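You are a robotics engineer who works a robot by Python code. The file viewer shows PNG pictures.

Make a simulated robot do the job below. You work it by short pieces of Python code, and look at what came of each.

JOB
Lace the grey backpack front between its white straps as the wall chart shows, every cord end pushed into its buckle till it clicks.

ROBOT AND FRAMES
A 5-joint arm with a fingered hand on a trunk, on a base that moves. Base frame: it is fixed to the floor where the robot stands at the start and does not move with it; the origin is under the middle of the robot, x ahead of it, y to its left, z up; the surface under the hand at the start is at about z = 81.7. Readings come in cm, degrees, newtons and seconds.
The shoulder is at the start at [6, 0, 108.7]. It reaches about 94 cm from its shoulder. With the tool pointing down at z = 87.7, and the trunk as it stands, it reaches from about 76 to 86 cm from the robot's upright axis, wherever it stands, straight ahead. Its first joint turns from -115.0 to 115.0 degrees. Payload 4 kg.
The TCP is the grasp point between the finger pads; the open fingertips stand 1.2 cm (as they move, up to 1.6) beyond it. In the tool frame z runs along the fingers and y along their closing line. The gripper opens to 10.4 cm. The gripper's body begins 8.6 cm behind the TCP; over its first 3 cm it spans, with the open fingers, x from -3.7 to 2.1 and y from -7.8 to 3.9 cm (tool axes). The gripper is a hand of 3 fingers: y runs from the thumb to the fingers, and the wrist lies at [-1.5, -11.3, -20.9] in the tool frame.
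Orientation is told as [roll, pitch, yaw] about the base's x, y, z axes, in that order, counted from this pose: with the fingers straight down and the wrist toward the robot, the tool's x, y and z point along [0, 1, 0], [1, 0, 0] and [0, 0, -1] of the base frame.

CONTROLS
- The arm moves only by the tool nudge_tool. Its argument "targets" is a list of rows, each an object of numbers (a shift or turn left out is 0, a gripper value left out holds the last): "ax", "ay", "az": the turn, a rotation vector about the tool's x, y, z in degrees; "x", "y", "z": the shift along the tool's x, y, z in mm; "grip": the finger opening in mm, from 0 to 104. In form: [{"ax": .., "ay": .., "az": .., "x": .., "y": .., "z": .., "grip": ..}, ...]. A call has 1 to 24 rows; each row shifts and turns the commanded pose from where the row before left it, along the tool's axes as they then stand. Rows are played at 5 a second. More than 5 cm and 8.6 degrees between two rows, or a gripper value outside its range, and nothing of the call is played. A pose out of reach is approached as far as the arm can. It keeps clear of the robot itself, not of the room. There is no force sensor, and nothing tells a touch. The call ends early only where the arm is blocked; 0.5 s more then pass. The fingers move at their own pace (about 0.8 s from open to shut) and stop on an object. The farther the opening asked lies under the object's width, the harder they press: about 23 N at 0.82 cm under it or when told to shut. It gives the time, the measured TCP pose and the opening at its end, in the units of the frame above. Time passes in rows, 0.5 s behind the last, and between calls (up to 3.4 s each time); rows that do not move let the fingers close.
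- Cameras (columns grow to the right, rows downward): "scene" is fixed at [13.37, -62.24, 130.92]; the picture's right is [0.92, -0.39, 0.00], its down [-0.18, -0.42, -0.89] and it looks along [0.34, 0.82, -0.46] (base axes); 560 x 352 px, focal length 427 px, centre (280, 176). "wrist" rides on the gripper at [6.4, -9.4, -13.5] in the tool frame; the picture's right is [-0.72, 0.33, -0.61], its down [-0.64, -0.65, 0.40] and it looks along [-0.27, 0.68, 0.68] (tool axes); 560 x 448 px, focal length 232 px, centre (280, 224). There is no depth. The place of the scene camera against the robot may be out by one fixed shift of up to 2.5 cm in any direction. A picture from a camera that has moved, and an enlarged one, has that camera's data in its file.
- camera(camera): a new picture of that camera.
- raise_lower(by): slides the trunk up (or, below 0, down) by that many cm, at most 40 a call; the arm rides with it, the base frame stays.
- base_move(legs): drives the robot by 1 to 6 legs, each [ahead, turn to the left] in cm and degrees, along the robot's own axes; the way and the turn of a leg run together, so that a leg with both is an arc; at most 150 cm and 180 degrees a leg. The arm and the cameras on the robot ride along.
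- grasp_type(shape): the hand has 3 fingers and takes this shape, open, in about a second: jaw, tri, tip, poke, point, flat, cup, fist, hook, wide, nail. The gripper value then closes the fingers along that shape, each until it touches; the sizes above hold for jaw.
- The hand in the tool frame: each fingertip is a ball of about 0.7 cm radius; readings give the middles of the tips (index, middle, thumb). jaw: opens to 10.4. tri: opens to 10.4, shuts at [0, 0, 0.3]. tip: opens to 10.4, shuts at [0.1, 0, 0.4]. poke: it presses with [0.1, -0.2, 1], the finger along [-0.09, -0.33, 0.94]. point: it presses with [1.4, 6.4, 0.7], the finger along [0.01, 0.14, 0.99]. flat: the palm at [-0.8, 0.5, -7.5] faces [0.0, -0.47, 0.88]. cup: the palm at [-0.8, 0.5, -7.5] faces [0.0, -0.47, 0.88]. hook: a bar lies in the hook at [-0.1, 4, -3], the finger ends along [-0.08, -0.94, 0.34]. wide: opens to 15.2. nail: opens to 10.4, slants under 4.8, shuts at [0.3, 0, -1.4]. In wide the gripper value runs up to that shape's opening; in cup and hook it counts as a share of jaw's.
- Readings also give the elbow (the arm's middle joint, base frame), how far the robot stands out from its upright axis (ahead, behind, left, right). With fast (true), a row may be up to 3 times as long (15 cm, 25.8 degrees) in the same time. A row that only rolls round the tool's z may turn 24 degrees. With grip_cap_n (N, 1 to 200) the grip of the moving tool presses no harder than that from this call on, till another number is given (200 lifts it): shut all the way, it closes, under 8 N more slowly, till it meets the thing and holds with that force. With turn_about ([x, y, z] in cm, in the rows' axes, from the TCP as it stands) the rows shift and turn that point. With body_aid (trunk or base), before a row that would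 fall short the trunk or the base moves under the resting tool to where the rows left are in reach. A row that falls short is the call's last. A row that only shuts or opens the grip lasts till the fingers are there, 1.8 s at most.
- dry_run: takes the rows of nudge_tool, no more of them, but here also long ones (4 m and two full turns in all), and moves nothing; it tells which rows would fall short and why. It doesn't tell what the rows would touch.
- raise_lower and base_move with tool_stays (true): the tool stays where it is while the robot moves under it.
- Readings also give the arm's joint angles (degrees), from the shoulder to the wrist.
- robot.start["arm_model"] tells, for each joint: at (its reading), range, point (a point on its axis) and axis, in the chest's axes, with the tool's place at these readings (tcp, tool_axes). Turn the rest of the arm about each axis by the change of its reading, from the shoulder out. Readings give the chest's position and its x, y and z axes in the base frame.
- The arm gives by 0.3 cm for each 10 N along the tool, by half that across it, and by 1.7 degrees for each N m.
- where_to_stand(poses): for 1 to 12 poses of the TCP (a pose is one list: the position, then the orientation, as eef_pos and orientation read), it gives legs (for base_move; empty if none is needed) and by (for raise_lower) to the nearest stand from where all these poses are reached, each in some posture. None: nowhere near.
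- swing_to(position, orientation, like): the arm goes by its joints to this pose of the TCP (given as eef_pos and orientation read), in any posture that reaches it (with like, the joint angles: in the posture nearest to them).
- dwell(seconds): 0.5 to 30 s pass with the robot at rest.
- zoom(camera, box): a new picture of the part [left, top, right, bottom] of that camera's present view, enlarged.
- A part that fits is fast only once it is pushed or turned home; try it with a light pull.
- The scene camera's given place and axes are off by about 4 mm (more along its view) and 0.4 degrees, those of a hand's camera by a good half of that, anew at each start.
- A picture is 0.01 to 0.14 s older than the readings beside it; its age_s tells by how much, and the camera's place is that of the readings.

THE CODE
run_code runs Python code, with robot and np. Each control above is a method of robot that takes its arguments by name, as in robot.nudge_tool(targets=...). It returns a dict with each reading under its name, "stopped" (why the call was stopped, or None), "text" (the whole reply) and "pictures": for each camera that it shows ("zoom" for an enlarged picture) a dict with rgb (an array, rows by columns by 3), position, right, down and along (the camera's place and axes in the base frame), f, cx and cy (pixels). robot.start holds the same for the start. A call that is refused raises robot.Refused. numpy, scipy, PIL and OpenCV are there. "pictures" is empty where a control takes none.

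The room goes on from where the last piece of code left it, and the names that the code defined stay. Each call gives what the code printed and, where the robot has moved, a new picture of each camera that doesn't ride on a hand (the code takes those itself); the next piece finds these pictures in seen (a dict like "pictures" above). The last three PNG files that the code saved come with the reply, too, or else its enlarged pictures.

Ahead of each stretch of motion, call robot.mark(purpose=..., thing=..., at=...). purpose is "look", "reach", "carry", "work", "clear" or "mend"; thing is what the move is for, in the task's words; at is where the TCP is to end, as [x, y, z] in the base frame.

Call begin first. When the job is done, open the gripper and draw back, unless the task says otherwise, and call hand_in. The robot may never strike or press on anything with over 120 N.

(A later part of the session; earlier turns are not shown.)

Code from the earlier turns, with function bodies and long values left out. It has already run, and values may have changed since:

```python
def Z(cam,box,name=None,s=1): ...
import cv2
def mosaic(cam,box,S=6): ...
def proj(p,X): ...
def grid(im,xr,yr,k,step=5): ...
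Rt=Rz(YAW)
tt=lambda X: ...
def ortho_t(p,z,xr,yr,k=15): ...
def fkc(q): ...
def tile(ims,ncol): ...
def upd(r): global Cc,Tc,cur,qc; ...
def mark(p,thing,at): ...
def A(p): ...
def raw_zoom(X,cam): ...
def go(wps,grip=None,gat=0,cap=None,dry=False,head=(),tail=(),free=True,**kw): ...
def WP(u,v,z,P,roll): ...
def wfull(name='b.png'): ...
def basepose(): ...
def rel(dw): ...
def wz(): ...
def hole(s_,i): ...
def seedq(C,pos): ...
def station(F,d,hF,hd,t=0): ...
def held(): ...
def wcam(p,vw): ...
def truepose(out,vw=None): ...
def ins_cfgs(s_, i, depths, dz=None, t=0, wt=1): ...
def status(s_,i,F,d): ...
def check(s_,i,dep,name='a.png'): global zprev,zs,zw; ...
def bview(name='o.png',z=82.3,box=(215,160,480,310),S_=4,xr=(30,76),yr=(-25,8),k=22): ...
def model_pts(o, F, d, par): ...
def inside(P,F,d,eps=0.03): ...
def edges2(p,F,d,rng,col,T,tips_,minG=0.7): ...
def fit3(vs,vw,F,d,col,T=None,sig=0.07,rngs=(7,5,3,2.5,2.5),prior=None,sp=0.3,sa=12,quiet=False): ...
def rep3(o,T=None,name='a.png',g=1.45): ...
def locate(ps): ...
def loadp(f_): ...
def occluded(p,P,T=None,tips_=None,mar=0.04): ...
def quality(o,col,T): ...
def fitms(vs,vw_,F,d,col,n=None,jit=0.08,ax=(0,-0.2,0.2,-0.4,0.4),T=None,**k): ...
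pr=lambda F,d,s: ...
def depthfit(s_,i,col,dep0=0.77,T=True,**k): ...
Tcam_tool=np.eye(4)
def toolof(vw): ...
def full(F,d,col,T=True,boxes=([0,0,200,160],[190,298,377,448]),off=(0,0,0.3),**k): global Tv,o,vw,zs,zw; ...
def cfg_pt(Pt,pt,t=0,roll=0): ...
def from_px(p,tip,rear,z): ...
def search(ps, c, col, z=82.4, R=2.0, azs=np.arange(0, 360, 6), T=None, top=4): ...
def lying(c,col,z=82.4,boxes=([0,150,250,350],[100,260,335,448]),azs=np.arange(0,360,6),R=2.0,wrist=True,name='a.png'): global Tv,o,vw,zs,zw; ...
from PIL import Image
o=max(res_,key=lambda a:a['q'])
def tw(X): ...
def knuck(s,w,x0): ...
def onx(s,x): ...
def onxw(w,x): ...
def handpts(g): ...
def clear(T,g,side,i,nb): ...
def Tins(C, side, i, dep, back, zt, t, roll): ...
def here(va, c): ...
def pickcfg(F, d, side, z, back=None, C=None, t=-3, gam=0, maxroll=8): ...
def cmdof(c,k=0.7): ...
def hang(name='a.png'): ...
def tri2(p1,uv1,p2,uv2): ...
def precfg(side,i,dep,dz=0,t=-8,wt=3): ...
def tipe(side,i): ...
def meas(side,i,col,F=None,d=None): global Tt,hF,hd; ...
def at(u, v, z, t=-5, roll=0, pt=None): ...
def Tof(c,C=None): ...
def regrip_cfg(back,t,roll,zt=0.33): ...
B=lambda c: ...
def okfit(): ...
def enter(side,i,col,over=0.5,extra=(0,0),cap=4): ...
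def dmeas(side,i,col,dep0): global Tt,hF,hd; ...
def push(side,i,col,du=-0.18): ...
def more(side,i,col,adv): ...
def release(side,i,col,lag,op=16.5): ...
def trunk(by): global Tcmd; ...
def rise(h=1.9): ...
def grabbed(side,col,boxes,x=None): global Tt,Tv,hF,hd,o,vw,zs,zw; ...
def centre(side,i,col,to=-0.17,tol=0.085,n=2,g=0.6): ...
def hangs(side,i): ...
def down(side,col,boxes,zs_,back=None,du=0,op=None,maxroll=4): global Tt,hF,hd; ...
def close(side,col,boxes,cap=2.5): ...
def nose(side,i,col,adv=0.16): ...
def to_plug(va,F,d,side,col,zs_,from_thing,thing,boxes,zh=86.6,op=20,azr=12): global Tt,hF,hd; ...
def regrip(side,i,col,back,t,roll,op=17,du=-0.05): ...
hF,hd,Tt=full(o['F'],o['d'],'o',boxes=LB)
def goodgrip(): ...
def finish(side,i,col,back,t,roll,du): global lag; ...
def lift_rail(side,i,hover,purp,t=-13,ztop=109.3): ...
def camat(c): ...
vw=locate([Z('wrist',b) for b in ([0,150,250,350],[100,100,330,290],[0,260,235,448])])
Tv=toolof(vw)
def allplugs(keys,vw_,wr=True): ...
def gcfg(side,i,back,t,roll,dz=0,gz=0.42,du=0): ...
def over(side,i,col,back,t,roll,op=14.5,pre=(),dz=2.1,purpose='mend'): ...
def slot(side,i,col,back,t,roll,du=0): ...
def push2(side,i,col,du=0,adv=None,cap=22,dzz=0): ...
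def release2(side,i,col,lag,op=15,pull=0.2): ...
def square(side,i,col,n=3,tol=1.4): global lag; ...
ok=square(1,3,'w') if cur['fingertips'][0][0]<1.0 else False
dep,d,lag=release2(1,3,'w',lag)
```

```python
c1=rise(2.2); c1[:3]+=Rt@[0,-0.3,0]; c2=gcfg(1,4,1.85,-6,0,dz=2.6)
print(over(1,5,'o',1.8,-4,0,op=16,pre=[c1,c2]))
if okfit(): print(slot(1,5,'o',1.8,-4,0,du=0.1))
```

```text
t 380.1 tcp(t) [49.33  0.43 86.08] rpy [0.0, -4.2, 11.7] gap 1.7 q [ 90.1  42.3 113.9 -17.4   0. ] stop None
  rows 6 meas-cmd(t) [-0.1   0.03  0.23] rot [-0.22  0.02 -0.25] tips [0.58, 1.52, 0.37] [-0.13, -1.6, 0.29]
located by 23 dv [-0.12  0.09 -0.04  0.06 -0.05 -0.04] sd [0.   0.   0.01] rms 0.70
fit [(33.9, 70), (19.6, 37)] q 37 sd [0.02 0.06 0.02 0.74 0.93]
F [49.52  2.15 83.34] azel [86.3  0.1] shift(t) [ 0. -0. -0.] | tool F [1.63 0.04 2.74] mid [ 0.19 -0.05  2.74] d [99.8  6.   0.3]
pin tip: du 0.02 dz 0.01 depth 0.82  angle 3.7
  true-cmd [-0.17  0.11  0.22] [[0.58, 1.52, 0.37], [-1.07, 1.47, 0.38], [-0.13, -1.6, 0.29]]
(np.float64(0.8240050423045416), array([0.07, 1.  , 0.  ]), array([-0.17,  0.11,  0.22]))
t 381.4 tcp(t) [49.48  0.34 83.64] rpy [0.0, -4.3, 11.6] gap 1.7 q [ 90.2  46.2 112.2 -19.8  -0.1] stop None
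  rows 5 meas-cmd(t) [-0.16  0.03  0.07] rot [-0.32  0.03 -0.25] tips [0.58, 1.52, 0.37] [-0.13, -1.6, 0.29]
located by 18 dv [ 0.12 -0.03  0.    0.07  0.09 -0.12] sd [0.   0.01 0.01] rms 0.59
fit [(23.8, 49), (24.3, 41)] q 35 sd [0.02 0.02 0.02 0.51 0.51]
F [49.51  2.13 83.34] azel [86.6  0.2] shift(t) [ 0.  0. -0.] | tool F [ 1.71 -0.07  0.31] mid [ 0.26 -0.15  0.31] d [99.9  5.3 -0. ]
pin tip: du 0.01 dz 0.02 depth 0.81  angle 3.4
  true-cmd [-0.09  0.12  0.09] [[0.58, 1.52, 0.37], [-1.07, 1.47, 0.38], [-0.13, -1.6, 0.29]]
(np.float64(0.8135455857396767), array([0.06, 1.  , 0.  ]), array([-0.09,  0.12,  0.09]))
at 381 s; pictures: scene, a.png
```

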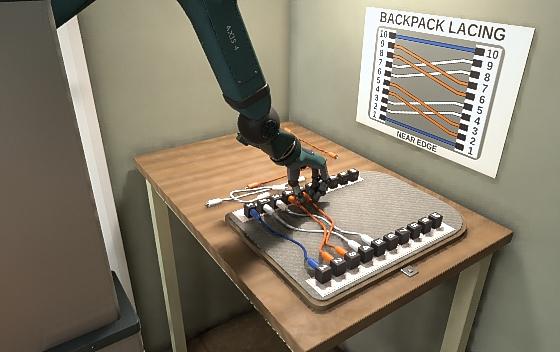

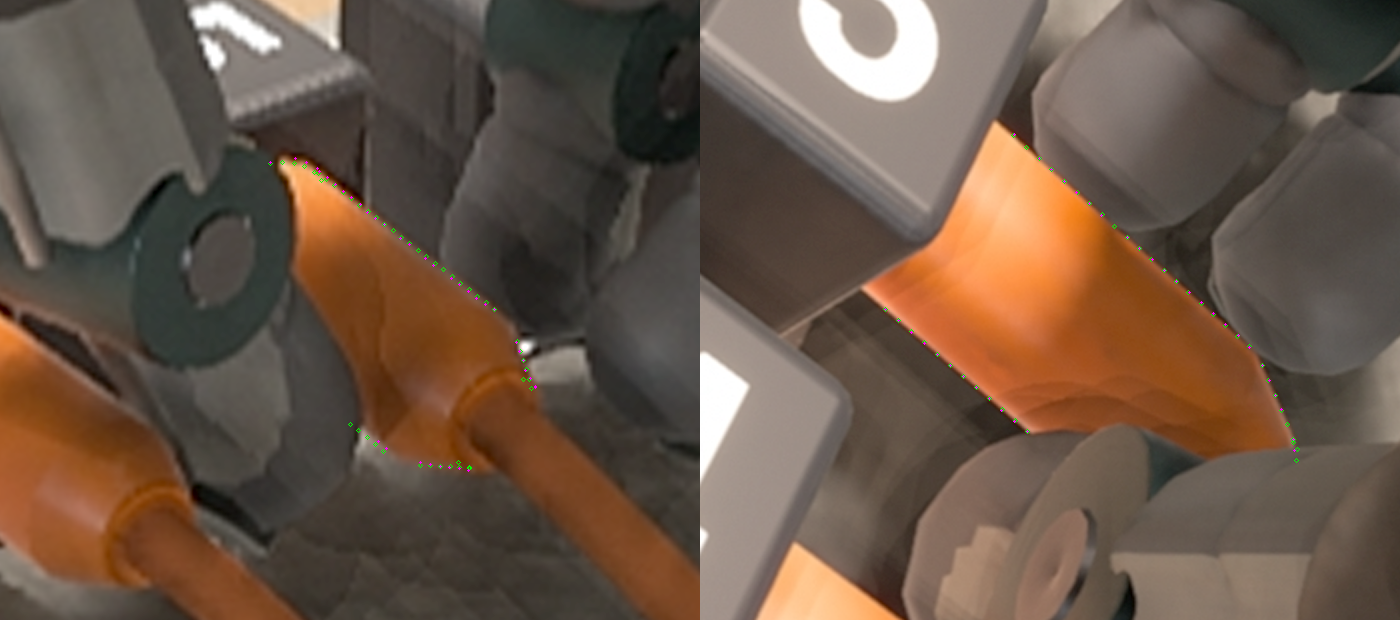

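```python
def push3(side,i,col,off,adv=None,cap=22,gz=0.38):
    # close, then press with the TCP ending 'off' in u from the hole's axis and level with it
    H,dH=hole(side,i); e=tt(Tt[:3,3]+gz*Tt[:3,2]-H); dep=tipe(side,i)[1]; adv=0.86-dep+0.47 if adv is None else adv
    su=off-e[0]; up=-e[2]; head=[dict(grip=0)]; print('su %.2f up %.2f adv %.2f'%(su,up,adv))
    if up<-0.15: go([rel(Rt@[su*0.5,0,up*0.7])],step=0.4,ease=False,free=False,cap=cap,tail=[dict(grip=0)]); su*=0.5; up*=0.3; head=[]
    go([rel(Rt@[su,side*adv*0.4,up]),rel(Rt@[su,side*adv,up])],step=0.25,ease=False,free=False,head=head,cap=cap)
    return dmeas(side,i,col,0.82)
dep,d,lag=push3(1,5,'o',-0.03); print(dep,d,lag)
ok=square(1,5,'o') if cur['fingertips'][0][0]<1.0 else False; print(ok)
```

```text
su -0.06 up 0.05 adv 0.52
t 382.9 tcp(t) [49.61  0.5  83.67] rpy [0.0, -4.3, 11.8] gap 0.4 q [ 89.9  46.1 112.1 -19.6  -0.1] stop None
  rows 4 meas-cmd(t) [ 0.02 -0.32  0.05] rot [-0.32 -0.    0.07] tips [0.83, 0.99, 0.45] [-0.07, -1.14, 0.31]
located by 18 dv [-0.03 -0.09 -0.15 -0.01  0.02 -0.05] sd [0.   0.01 0.01] rms 0.61
fit [(21.2, 40), (16.6, 30)] q 27 sd [0.02 0.02 0.02 0.58 0.6 ]
F [49.57  2.16 83.33] azel [91.2 -1.8] shift(t) [ 0.  0. -0.] | tool F [ 1.61 -0.05  0.41] mid [ 0.16 -0.02  0.37] d [99.9 -2.4  2.9]
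pin tip: du -0.00 dz -0.03 depth 0.84  angle 2.1
  true-cmd [ 0.   -0.27  0.12] [[0.83, 0.99, 0.45], [-0.93, 0.99, 0.38], [-0.07, -1.14, 0.31]]
0.8391289455521151 [-0.02  1.   -0.03] [ 0.   -0.27  0.12]
t 383.5 tcp(t) [49.57  0.92 83.63] rpy [-0.1, -4.4, 12.0] gap 0.41 q [ 89.8  46.2 112.2 -19.8   0. ] stop None
  rows 1 meas-cmd(t) [ 0.06 -0.01  0.1 ] rot [-0.42 -0.17  0.05] tips [0.11, 1.02, 0.43] [-0.32, -1.12, 0.36]
located by 18 dv [-0.    0.01 -0.08  0.08  0.02 -0.1 ] sd [0.   0.01 0.01] rms 0.56
fit [(20.0, 39), (16.1, 29)] q 26 sd [0.02 0.03 0.02 0.62 0.64]
F [49.57  2.16 83.31] azel [90.2 -0.8] shift(t) [ 0. -0.  0.] | tool F [ 1.32 -0.01  0.4 ] mid [-0.13 -0.01  0.38] d [100.   -0.2   1.4]
pin tip: du 0.01 dz -0.03 depth 0.84  angle 0.8
  true-cmd [ 0.04 -0.09  0.18] [[0.11, 1.02, 0.43], [-1.17, 0.96, 0.34], [-0.32, -1.12, 0.36]]
True
at 384 s; pictures: scene, a.png
```

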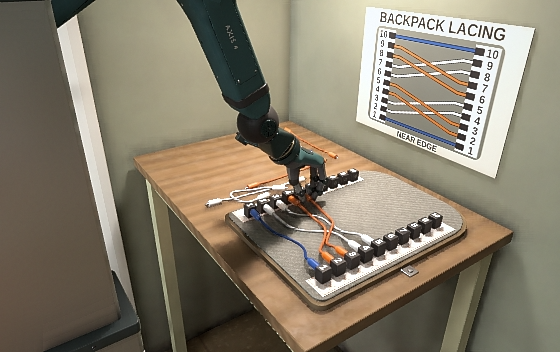

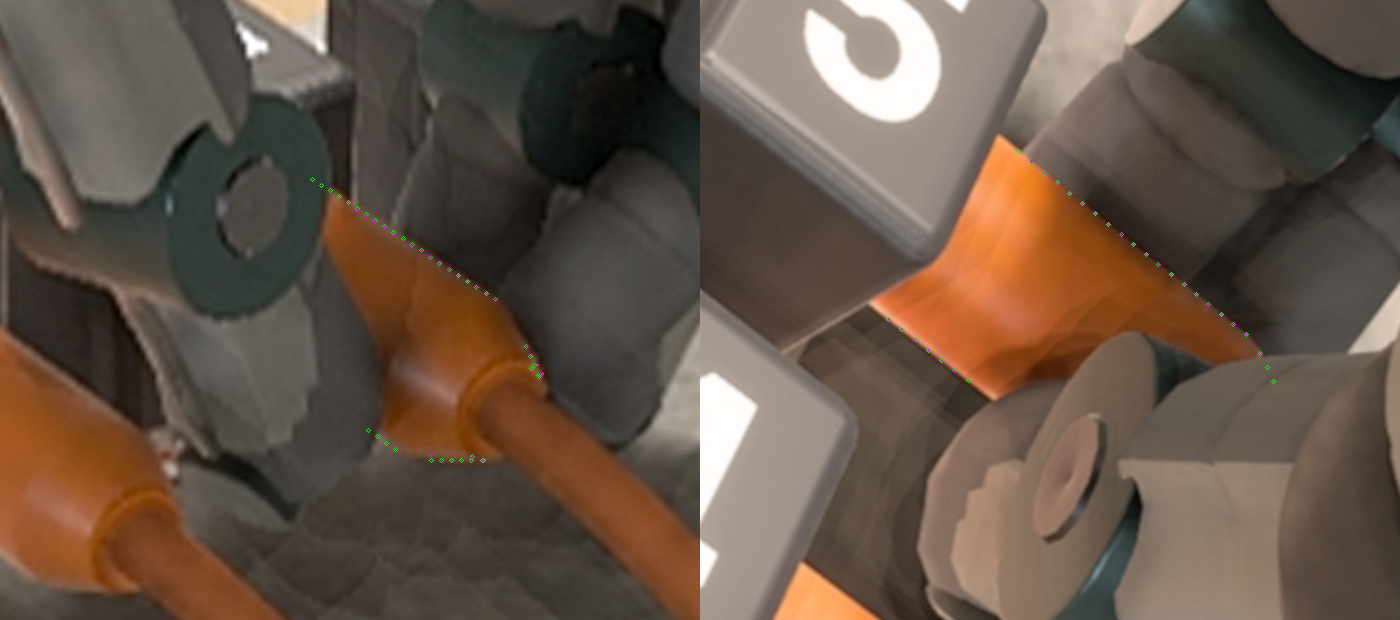

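```python
lag[1]-=0.1
print(release2(1,5,'o',lag,op=16))
def graze(side,keys,name='b.png',boxes=None):
    global vw,Tv
    vw=locate([Z('wrist',b) for b in (boxes or ([0,150,250,350],[100,100,330,290],[0,260,235,448]))]); Tv=toolof(vw); print('cam',tt((Tv@Tcam_tool)[:3,3]))
    ims=[]
    for i in keys:
        H=hole(side,i)[0]; z=raw_zoom(H,'wrist'); p=wcam(z,vw); uv=proj(p,H); uv2=proj(p,H+Rt@[0,-1,0]); a=np.degrees(np.arctan2(*(uv2-uv)[::-1])); s=np.linalg.norm(uv2-uv)
        M=cv2.getRotationMatrix2D(tuple(map(float,uv)),a,220/s); M[:,2]+=np.array([150 if side>0 else 410,250])-uv
        im=cv2.warpAffine(z['rgb'],M,(560,500),flags=cv2.INTER_CUBIC); cv2.putText(im,'RL'[side>0]+str(i),(250,40),0,1.2,(0,255,0),2); ims.append(im)
    Image.fromarray(tile(ims,3)).save(name)
c=WP(47.5,-5.3,87,135,0)
for k in range(3): c[:3]+=Rt@[0,1.9-camat(c)[1],0]
mark('look','cord ends in the left buckles',c); go([rise(2.3),c],step=2.2)
graze(1,[1,2,3,4,5]); AP=allplugs([(1,1),(1,2),(1,3),(1,4),(1,5)],vw)
```

```text
t 385.4 tcp(t) [49.41  0.61 83.63] rpy [-0.3, -4.2, 11.9] gap 1.72 q [ 90.   46.1 112.3 -19.7  -0.3] stop None
  rows 4 meas-cmd(t) [-0.13  0.05  0.1 ] rot [-0.22 -0.28 -0.29] tips [0.23, 1.52, 0.42] [-0.19, -1.58, 0.14]
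located by 19 dv [ 0.08  0.07  0.03  0.02 -0.06 -0.07] sd [0.   0.01 0.01] rms 0.69
fit [(22.4, 52), (23.1, 41)] q 32 sd [0.02 0.02 0.02 0.56 0.56]
F [49.54  2.13 83.33] azel [87.9 -1.1] shift(t) [-0.   -0.   -0.01] | tool F [1.51 0.02 0.35] mid [ 0.06 -0.04  0.33] d [99.9  3.7  2. ]
pin tip: du 0.02 dz -0.01 depth 0.81  angle 2.4
  true-cmd [-0.04  0.07  0.16] [[0.23, 1.52, 0.42], [-1.12, 1.53, 0.46], [-0.19, -1.58, 0.14]]
(np.float64(0.8139578115142314), array([ 0.04,  1.  , -0.02]), array([-0.04,  0.07,  0.16]))
t 386.9 tcp(t) [47.35 -5.72 87.35] rpy [0.1, -7.9, 5.1] gap 1.56 q [ 96.7  39.5 120.  -24.5   0.1] stop None
  rows 6 meas-cmd(t) [-0.15  0.06  0.35] rot [ 0.07  0.13 -0.21] tips [0.57, 1.51, 0.34] [-0.11, -1.65, 0.32]
located by 16 dv [ 0.06  0.03 -0.07  0.02  0.14 -0.01] sd [0.01 0.01 0.02] rms 0.71
cam [36.97  1.95 99.27]
fit [(52.0, 81), (26.8, 43)] q 60 sd [0.01 0.01 0.01 0.08 0.29]
(1, 1) b depth 0.832 [87.3  1.7]
fit [(46.1, 73), (36.6, 78)] q 60 sd [0.01 0.01 0.01 0.13 0.28]
(1, 2) w depth 0.864 [89.   0.7]
fit [(48.2, 76), (51.2, 80)] q 76 sd [0.01 0.01 0.01 0.16 0.29]
(1, 3) w depth 0.865 [89.7  0.8]
fit [(42.6, 78), (55.6, 82)] q 74 sd [0.01 0.01 0.01 0.21 0.3 ]
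(1, 4) o depth 0.866 [89.8  0.3]
fit [(17.7, 30), (55.1, 85)] q 56 sd [0.01 0.01 0.01 0.32 0.4 ]
(1, 5) o depth 0.859 [89.3 -0. ]
at 387 s; pictures: scene, a.png, b.png
```

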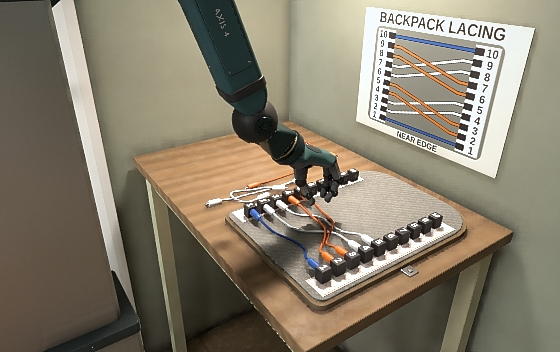

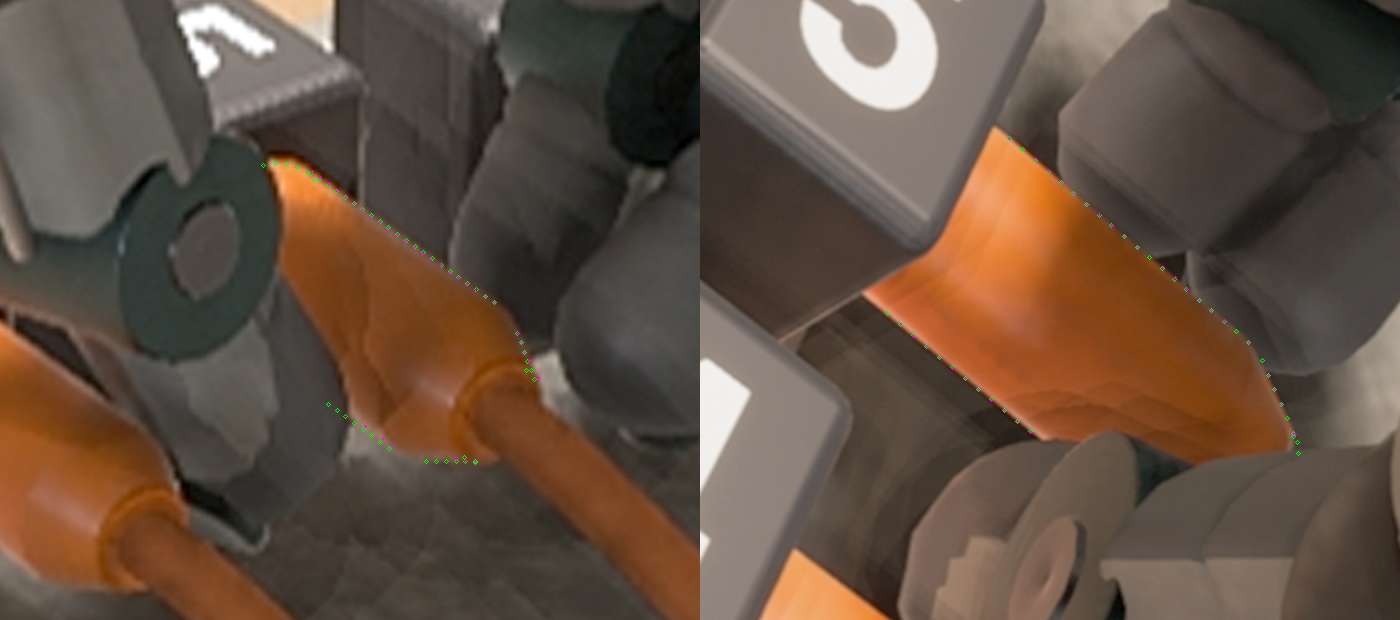

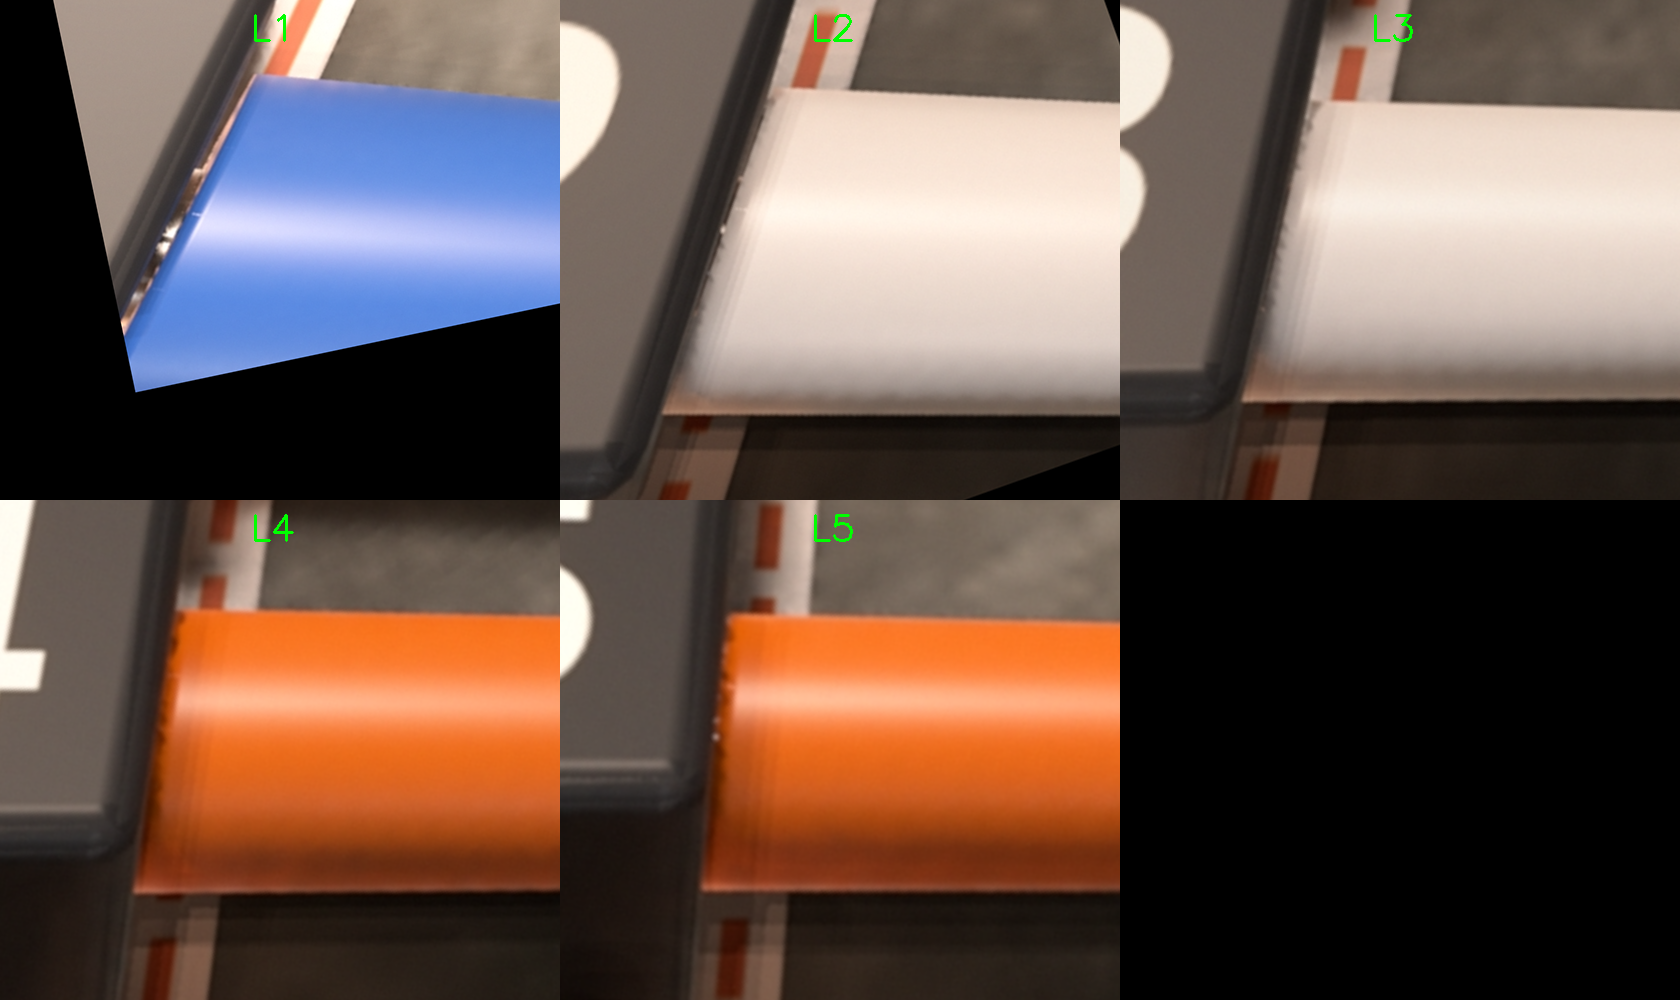

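```python
S=A(mosaic('scene',[190,115,350,215],6))
xr,yr,k=(28,80),(4,48),24
Image.fromarray(grid(ortho_t(S,80.5,xr,yr,k),xr,yr,k)).save('o.png'); wfull('b.png'); print(basepose(), cur['chest_position'] if 'chest_position' in cur else Cc[:3,3])
```

```text
(np.float64(-7.062885932399441), np.float64(-6.618386684526229), np.float64(89.81490265416414)) [ -5.55  -7.93 114.53]
at 387 s; pictures: o.png, b.png
```

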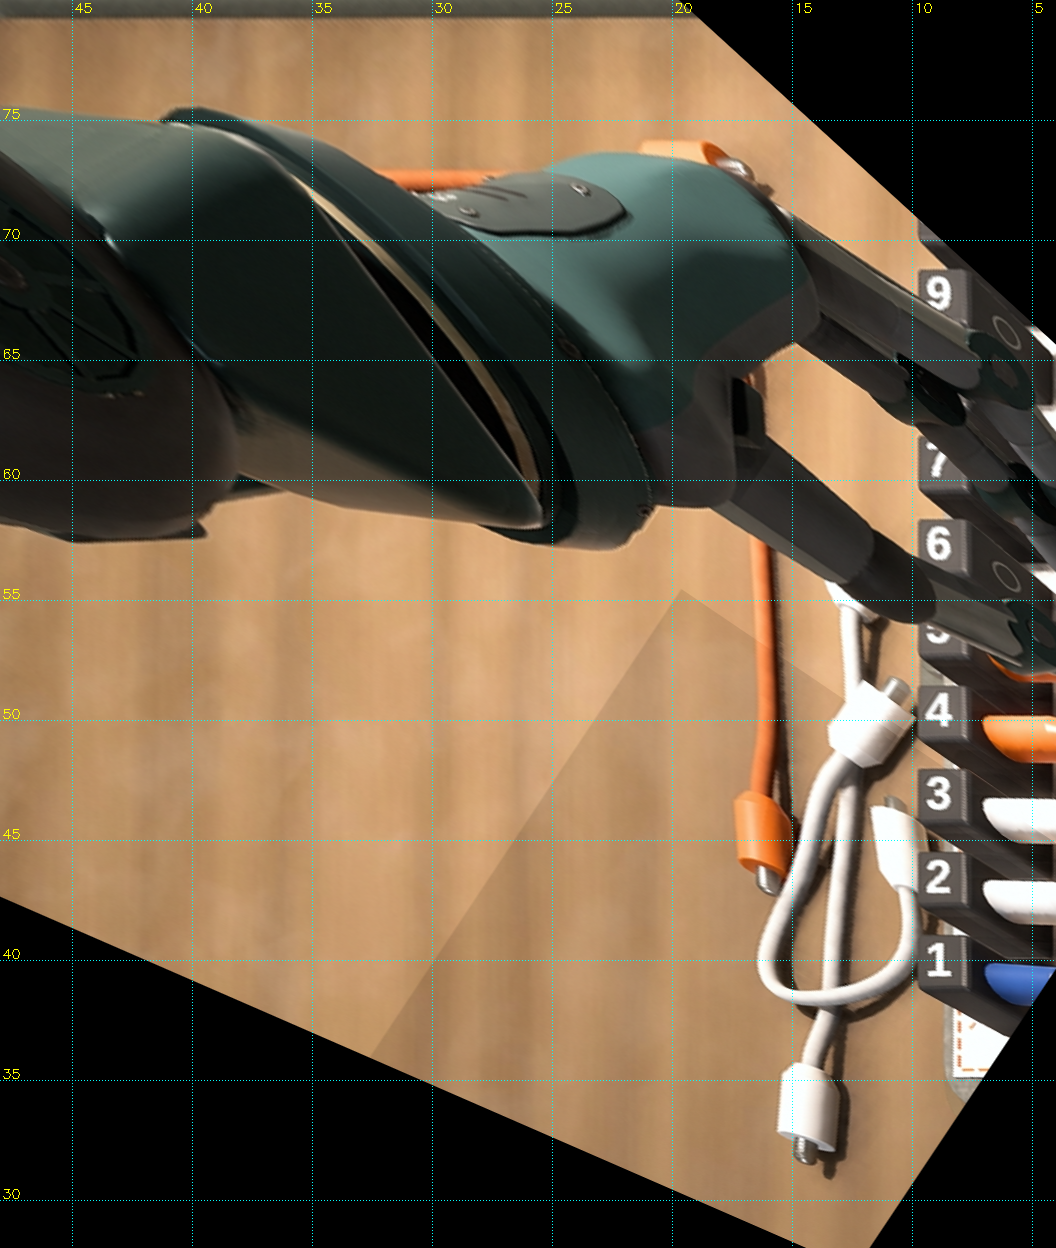

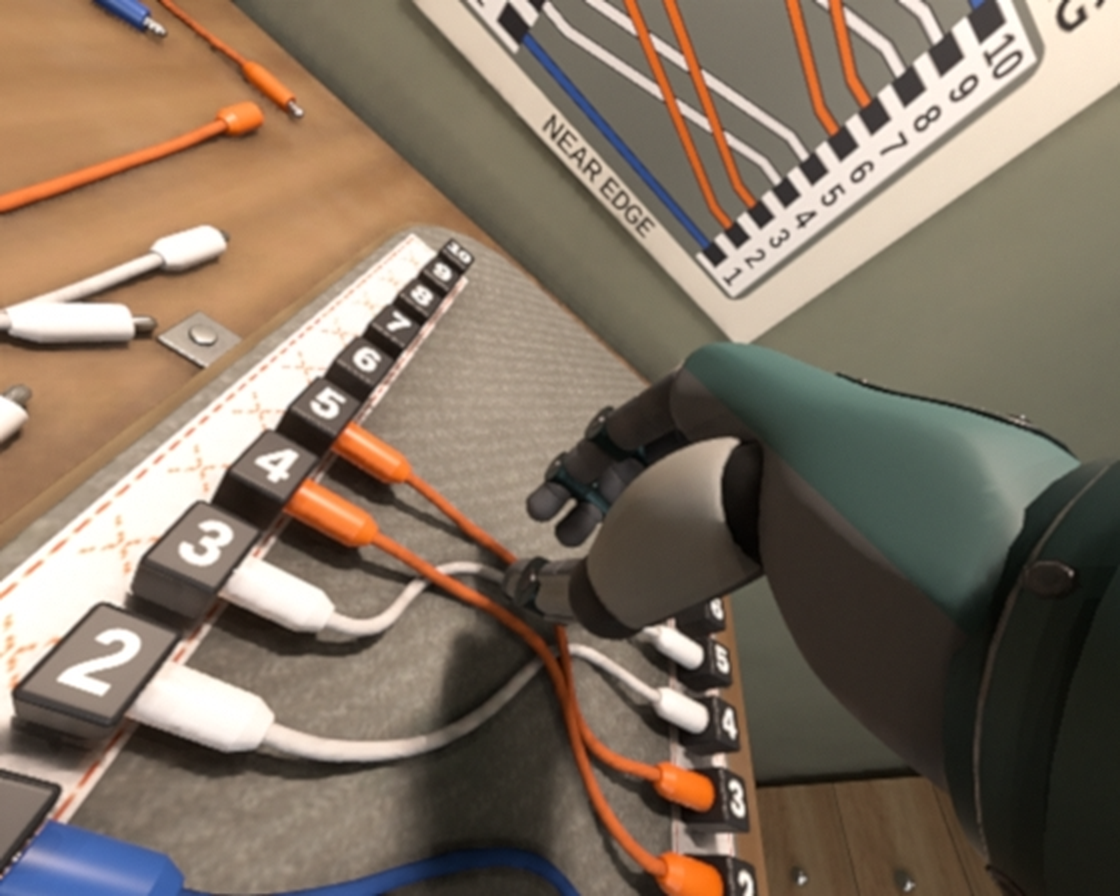

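```python
AP=allplugs([(-1,2),(-1,3),(-1,4),(-1,5)],vw)
Tcmd=Cc@fkc(qc)
PK=[0.1,-0.2,1.0]
def PW(u,v,z,t=-5): return cfg_pt([u,v,z],PK,t,0)
c=PW(59.7,14.0,81.0)
mark('reach','orange cord lying lengthwise',PW(59.7,14.0,80.05))
upd(robot.grasp_type(shape='poke')); print(cur['fingertips'])
go([PW(52,4,86.3),PW(57.5,12.5,85.0),c],step=3.0)
wfull('b.png'); print(tt(Tc[:3,:3]@PK+Tc[:3,3]))
```

```text
fit [(23.1, 47), (24.6, 47)] q 34 sd [0.01 0.01 0.01 0.15 0.26]
(-1, 2) o depth 0.843 [-90.    0.5]
fit [(23.8, 47), (41.7, 79)] q 47 sd [0.01 0.01 0.01 0.14 0.27]
(-1, 3) o depth 0.786 [-89.4   3.4]
fit [(26.6, 41), (49.0, 81)] q 57 sd [0.01 0.01 0.01 0.18 0.3 ]
(-1, 4) w depth 0.767 [-90.3   3.4]
fit [(24.8, 41), (54.0, 81)] q 61 sd [0.01 0.01 0.01 0.26 0.3 ]
(-1, 5) w depth 0.759 [-92.    3.2]
[[0.24, 0.4, 0.42], [-1.04, -0.3, -4.15], [1.29, 0.21, -3.79]]
t 391.0 tcp(t) [59.54 13.82 81.66] rpy [-0.1, -4.9, 23.0] gap 0.0 q [78.7 60.2 83.8 -5.9  0. ] stop None
  rows 10 meas-cmd(t) [-0.29 -0.11 -0.35] rot [ 0.09 -0.09 -0.12] tips [0.19, 0.07, 0.3] [0.66, -0.32, -4.05]
[59.41 13.89 80.65]
at 391 s; pictures: scene, b.png
```

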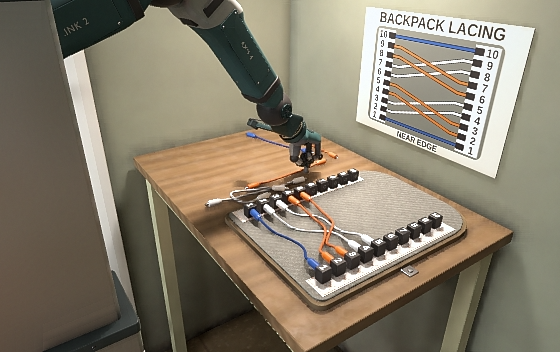

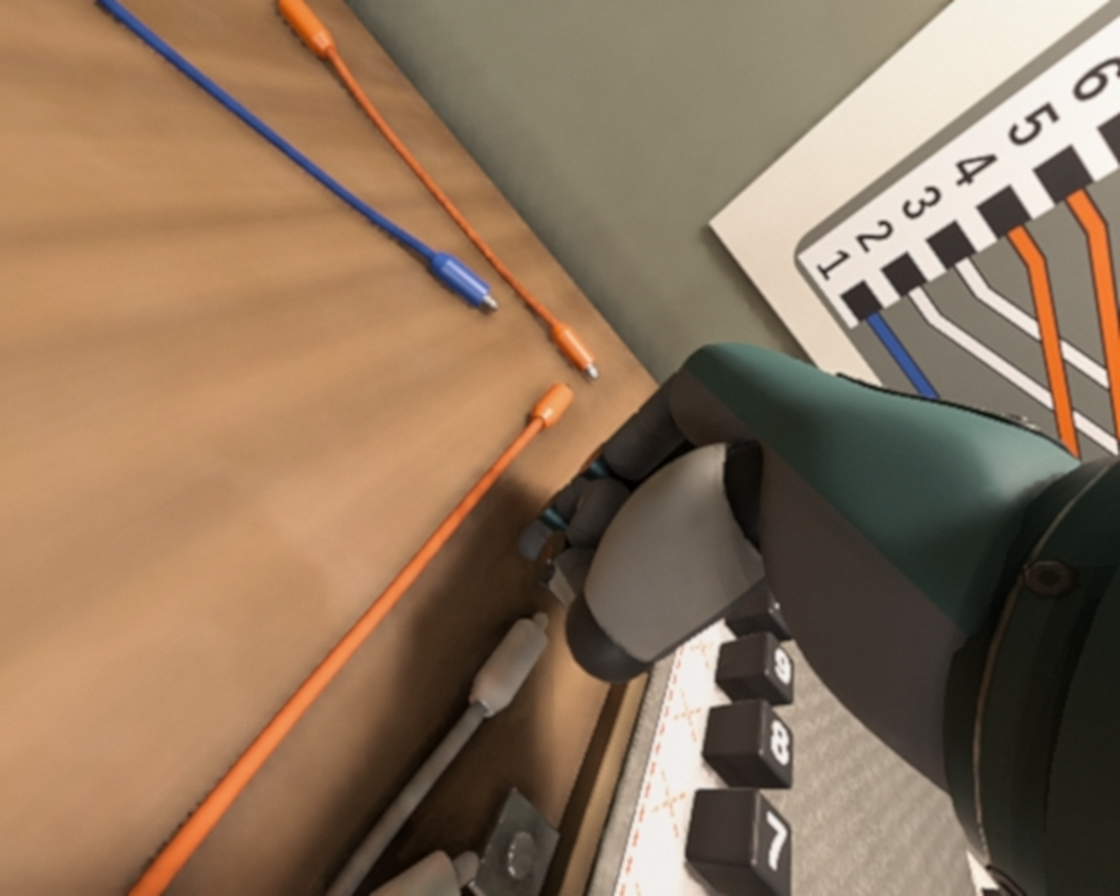

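```python
off=Tc[:3,3]-Tcmd[:3,3]
def PO(u,v,z,t=-5):
    c=PW(u,v,z,t); c[:3]-=off; return c
mark('work','orange cord, drawn crosswise on the table',PW(54.8,38,80.05))
go([PO(59.6,14.4,80.1),PO(59.4,16.5,80.03),PO(58.0,24,80.03),PO(54.8,38,80.05)],step=2.4)
print(tt(Tc[:3,:3]@PK+Tc[:3,3])); wfull('b.png')
```

```text
t 393.9 tcp(t) [55.12 38.04 81.33] rpy [-0.2, -5.1, 42.9] gap 0.0 q [59.  67.4 68.6  2.  -0.4] stop None
  rows 12 meas-cmd(t) [-0.04 -0.    0.02] rot [-0.11 -0.18 -0.21] tips [0.21, -0.13, 0.24] [0.66, -0.32, -4.05]
[54.97 38.07 80.32]
at 394 s; pictures: scene, b.png
```

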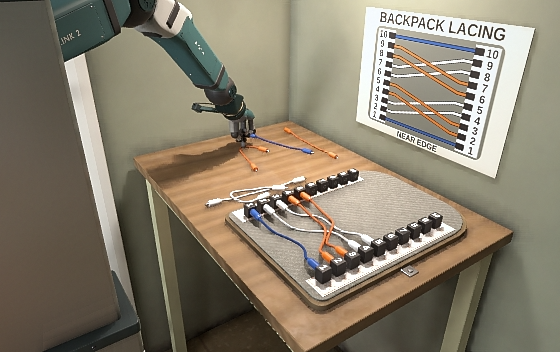

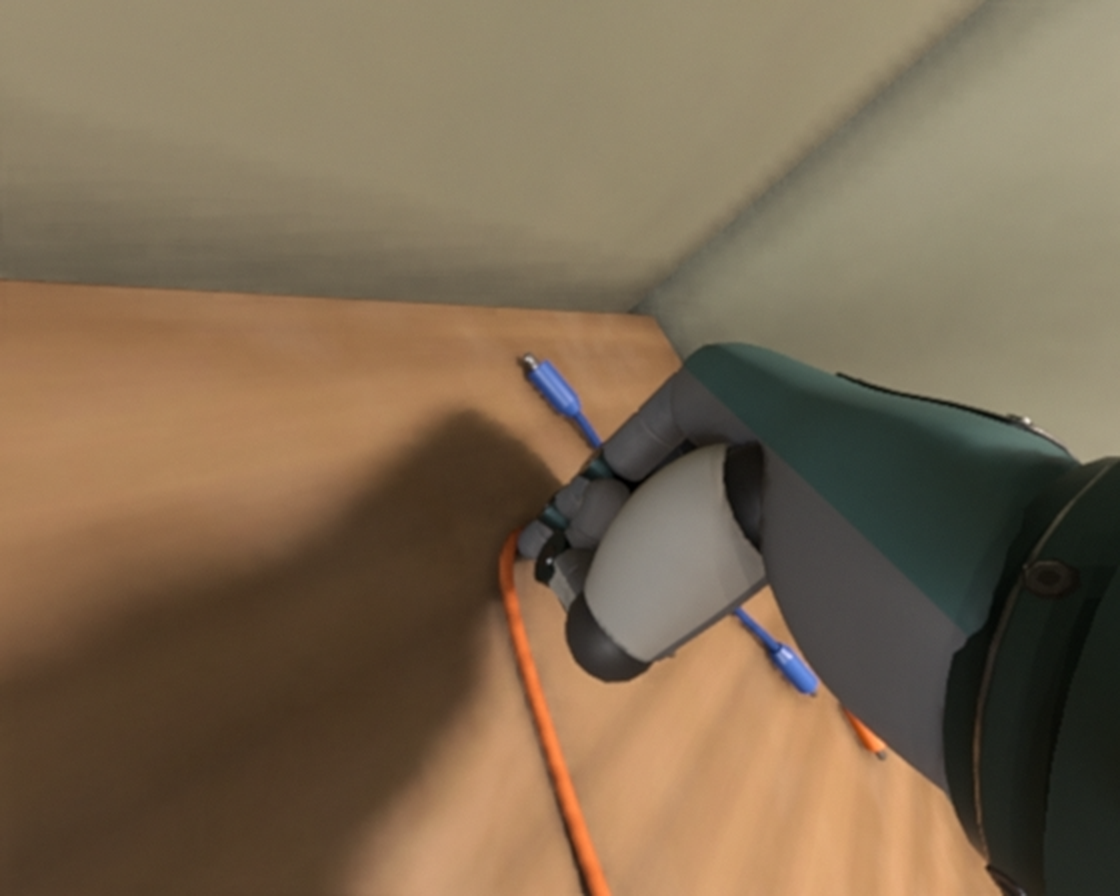

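```python
S=A(mosaic('scene',[190,115,350,215],6))
xr,yr,k=(28,80),(4,48),24
Image.fromarray(grid(ortho_t(S,80.4,xr,yr,k),xr,yr,k)).save('o.png')
off=np.zeros(3)
mark('reach','looped white cord',PW(40.4,14.3,80.05))
go([PO(54.9,37.3,82.5),PO(48,26,84.5),PO(41.0,15.3,83.2),PO(40.4,14.3,81.3)],step=3.2)
print(tt(Tc[:3,:3]@PK+Tc[:3,3])); wfull('b.png')
```

```text
t 396.5 tcp(t) [40.52 14.06 81.88] rpy [-0.1, -5.2, 27.6] gap 0.0 q [ 74.2  44.5 125.  -31.7  -0.2] stop None
  rows 11 meas-cmd(t) [-0.01 -0.17 -0.43] rot [-0.21 -0.11  0.05] tips [0.21, -0.13, 0.24] [0.66, -0.32, -4.05]
[40.39 14.13 80.87]
at 396 s; pictures: scene, o.png, b.png
```

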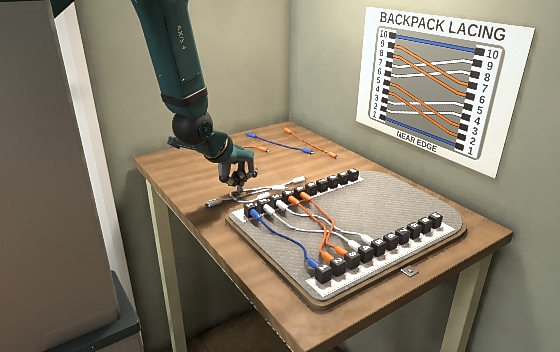

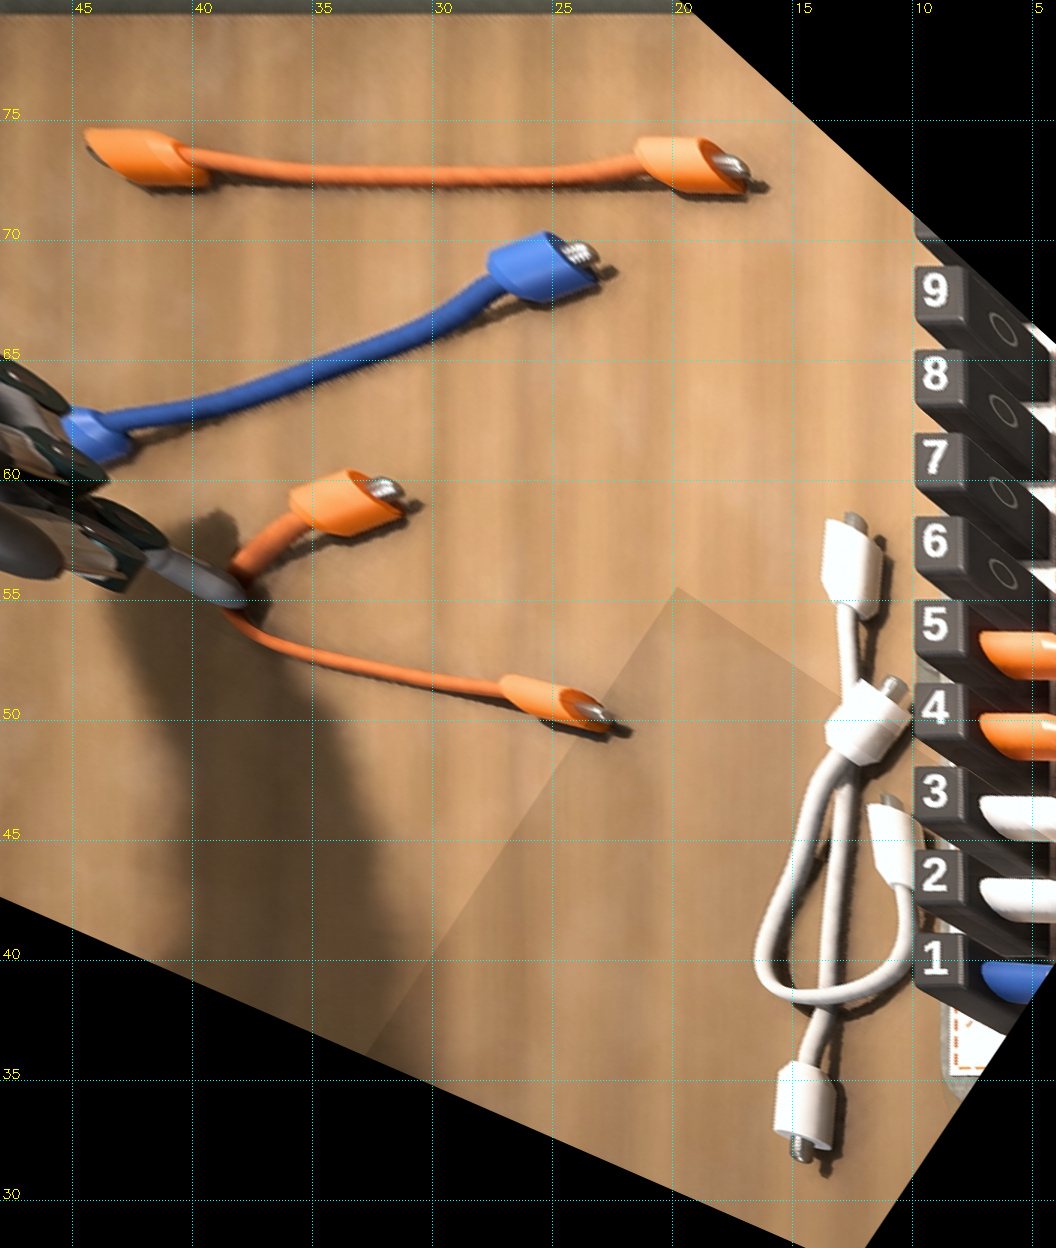

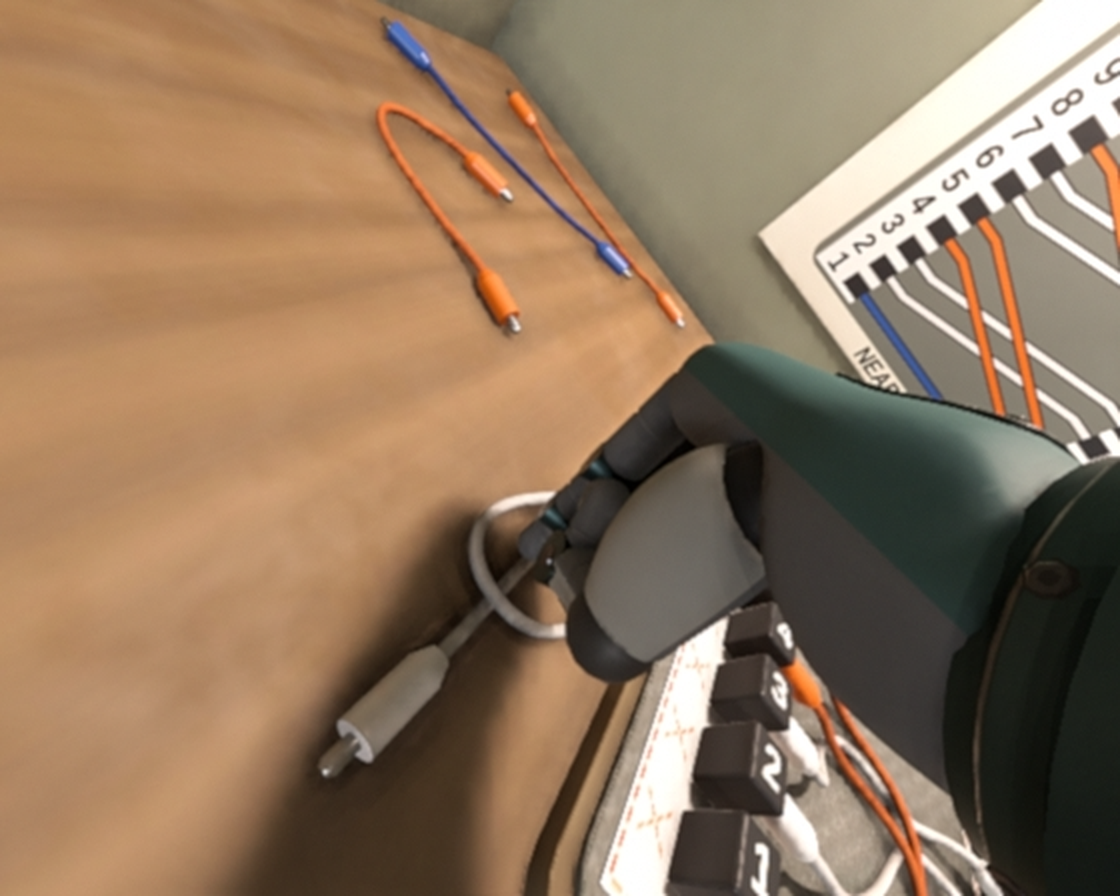

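```python
off=(Tc[:3,3]-Tcmd[:3,3])*0.4
mark('work','looped white cord, drawn crosswise on the table',PW(37.3,31,80.05))
go([PO(40.4,14.7,80.15),PO(40.3,16.5,80.05),PO(39.3,22,80.03),PO(37.3,31,80.03)],step=2.2)
print(tt(Tc[:3,:3]@PK+Tc[:3,3])); wfull('b.png')
S=A(mosaic('scene',[190,115,350,215],6))
Image.fromarray(grid(ortho_t(S,80.5,xr,yr,k),xr,yr,k)).save('o.png')
```

```text
t 398.9 tcp(t) [37.45 30.85 81.3 ] rpy [-0.1, -5.2, 45.9] gap 0.0 q [ 56.   48.7 115.  -26.   -0.3] stop None
  rows 10 meas-cmd(t) [-0.   -0.17  0.13] rot [-0.2  -0.1  -0.02] tips [0.17, 0.12, 0.33] [0.66, -0.32, -4.05]
[37.3  30.88 80.29]
at 399 s; pictures: scene, b.png, o.png
```

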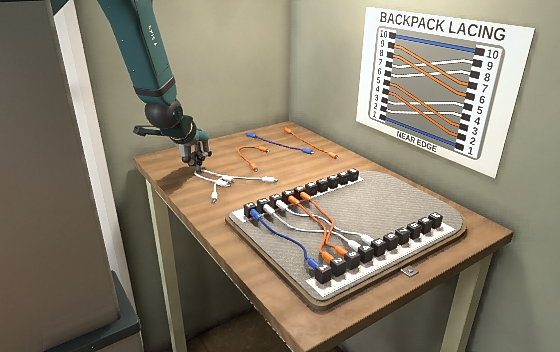

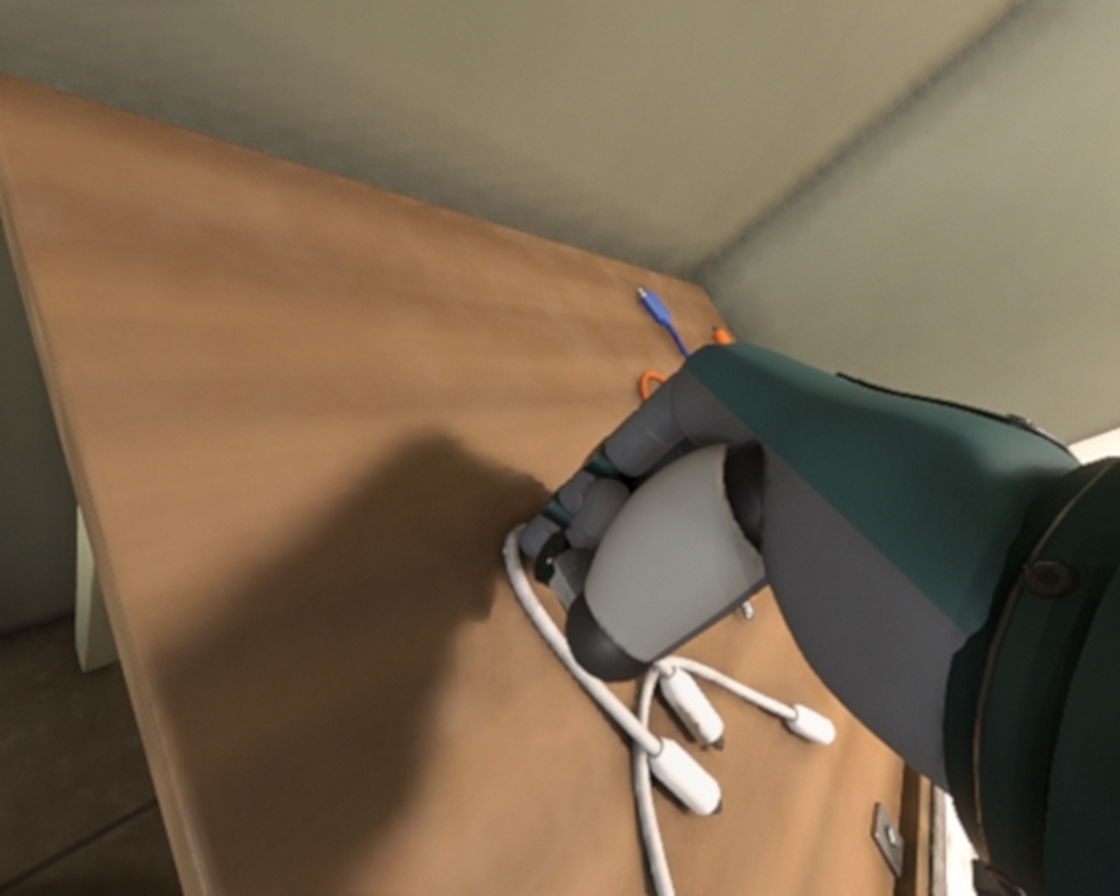

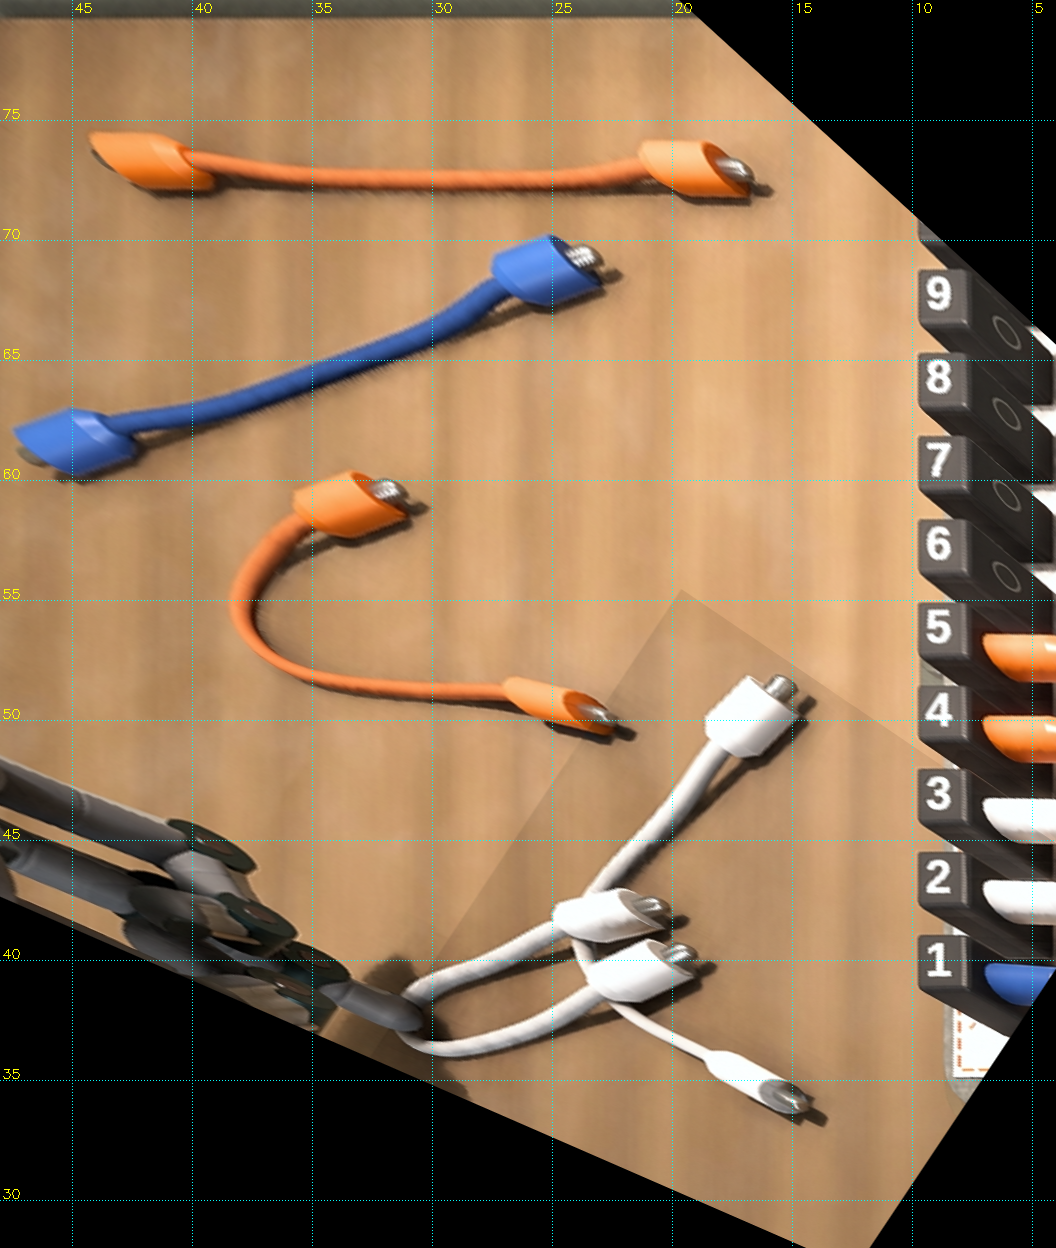

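```python
off=(Tc[:3,3]-Tcmd[:3,3])*0.8
mark('reach','lower white cord',PW(44.6,19.8,80.05))
go([PO(37.6,30.2,82.2),PO(41.5,24,83.6),PO(44.5,19.9,82.6),PO(44.6,19.7,81.2)],step=2.6)
print(tt(Tc[:3,:3]@PK+Tc[:3,3])); wfull('b.png')
S=A(mosaic('scene',[190,135,320,215],6))
Image.fromarray(grid(ortho_t(S,80.5,(30,58),(10,38),36),(30,58),(10,38),36)).save('o.png')
```

```text
t 401.0 tcp(t) [44.72 19.77 81.97] rpy [0.0, -5.2, 32.0] gap 0.0 q [ 69.6  48.2 113.6 -23.8   0. ] stop None
  rows 8 meas-cmd(t) [-0.03  0.03 -0.17] rot [-0.21  0.01 -0.06] tips [0.21, 0.02, 0.25] [0.66, -0.32, -4.05]
[44.58 19.83 80.96]
at 401 s; pictures: scene, b.png, o.png
```

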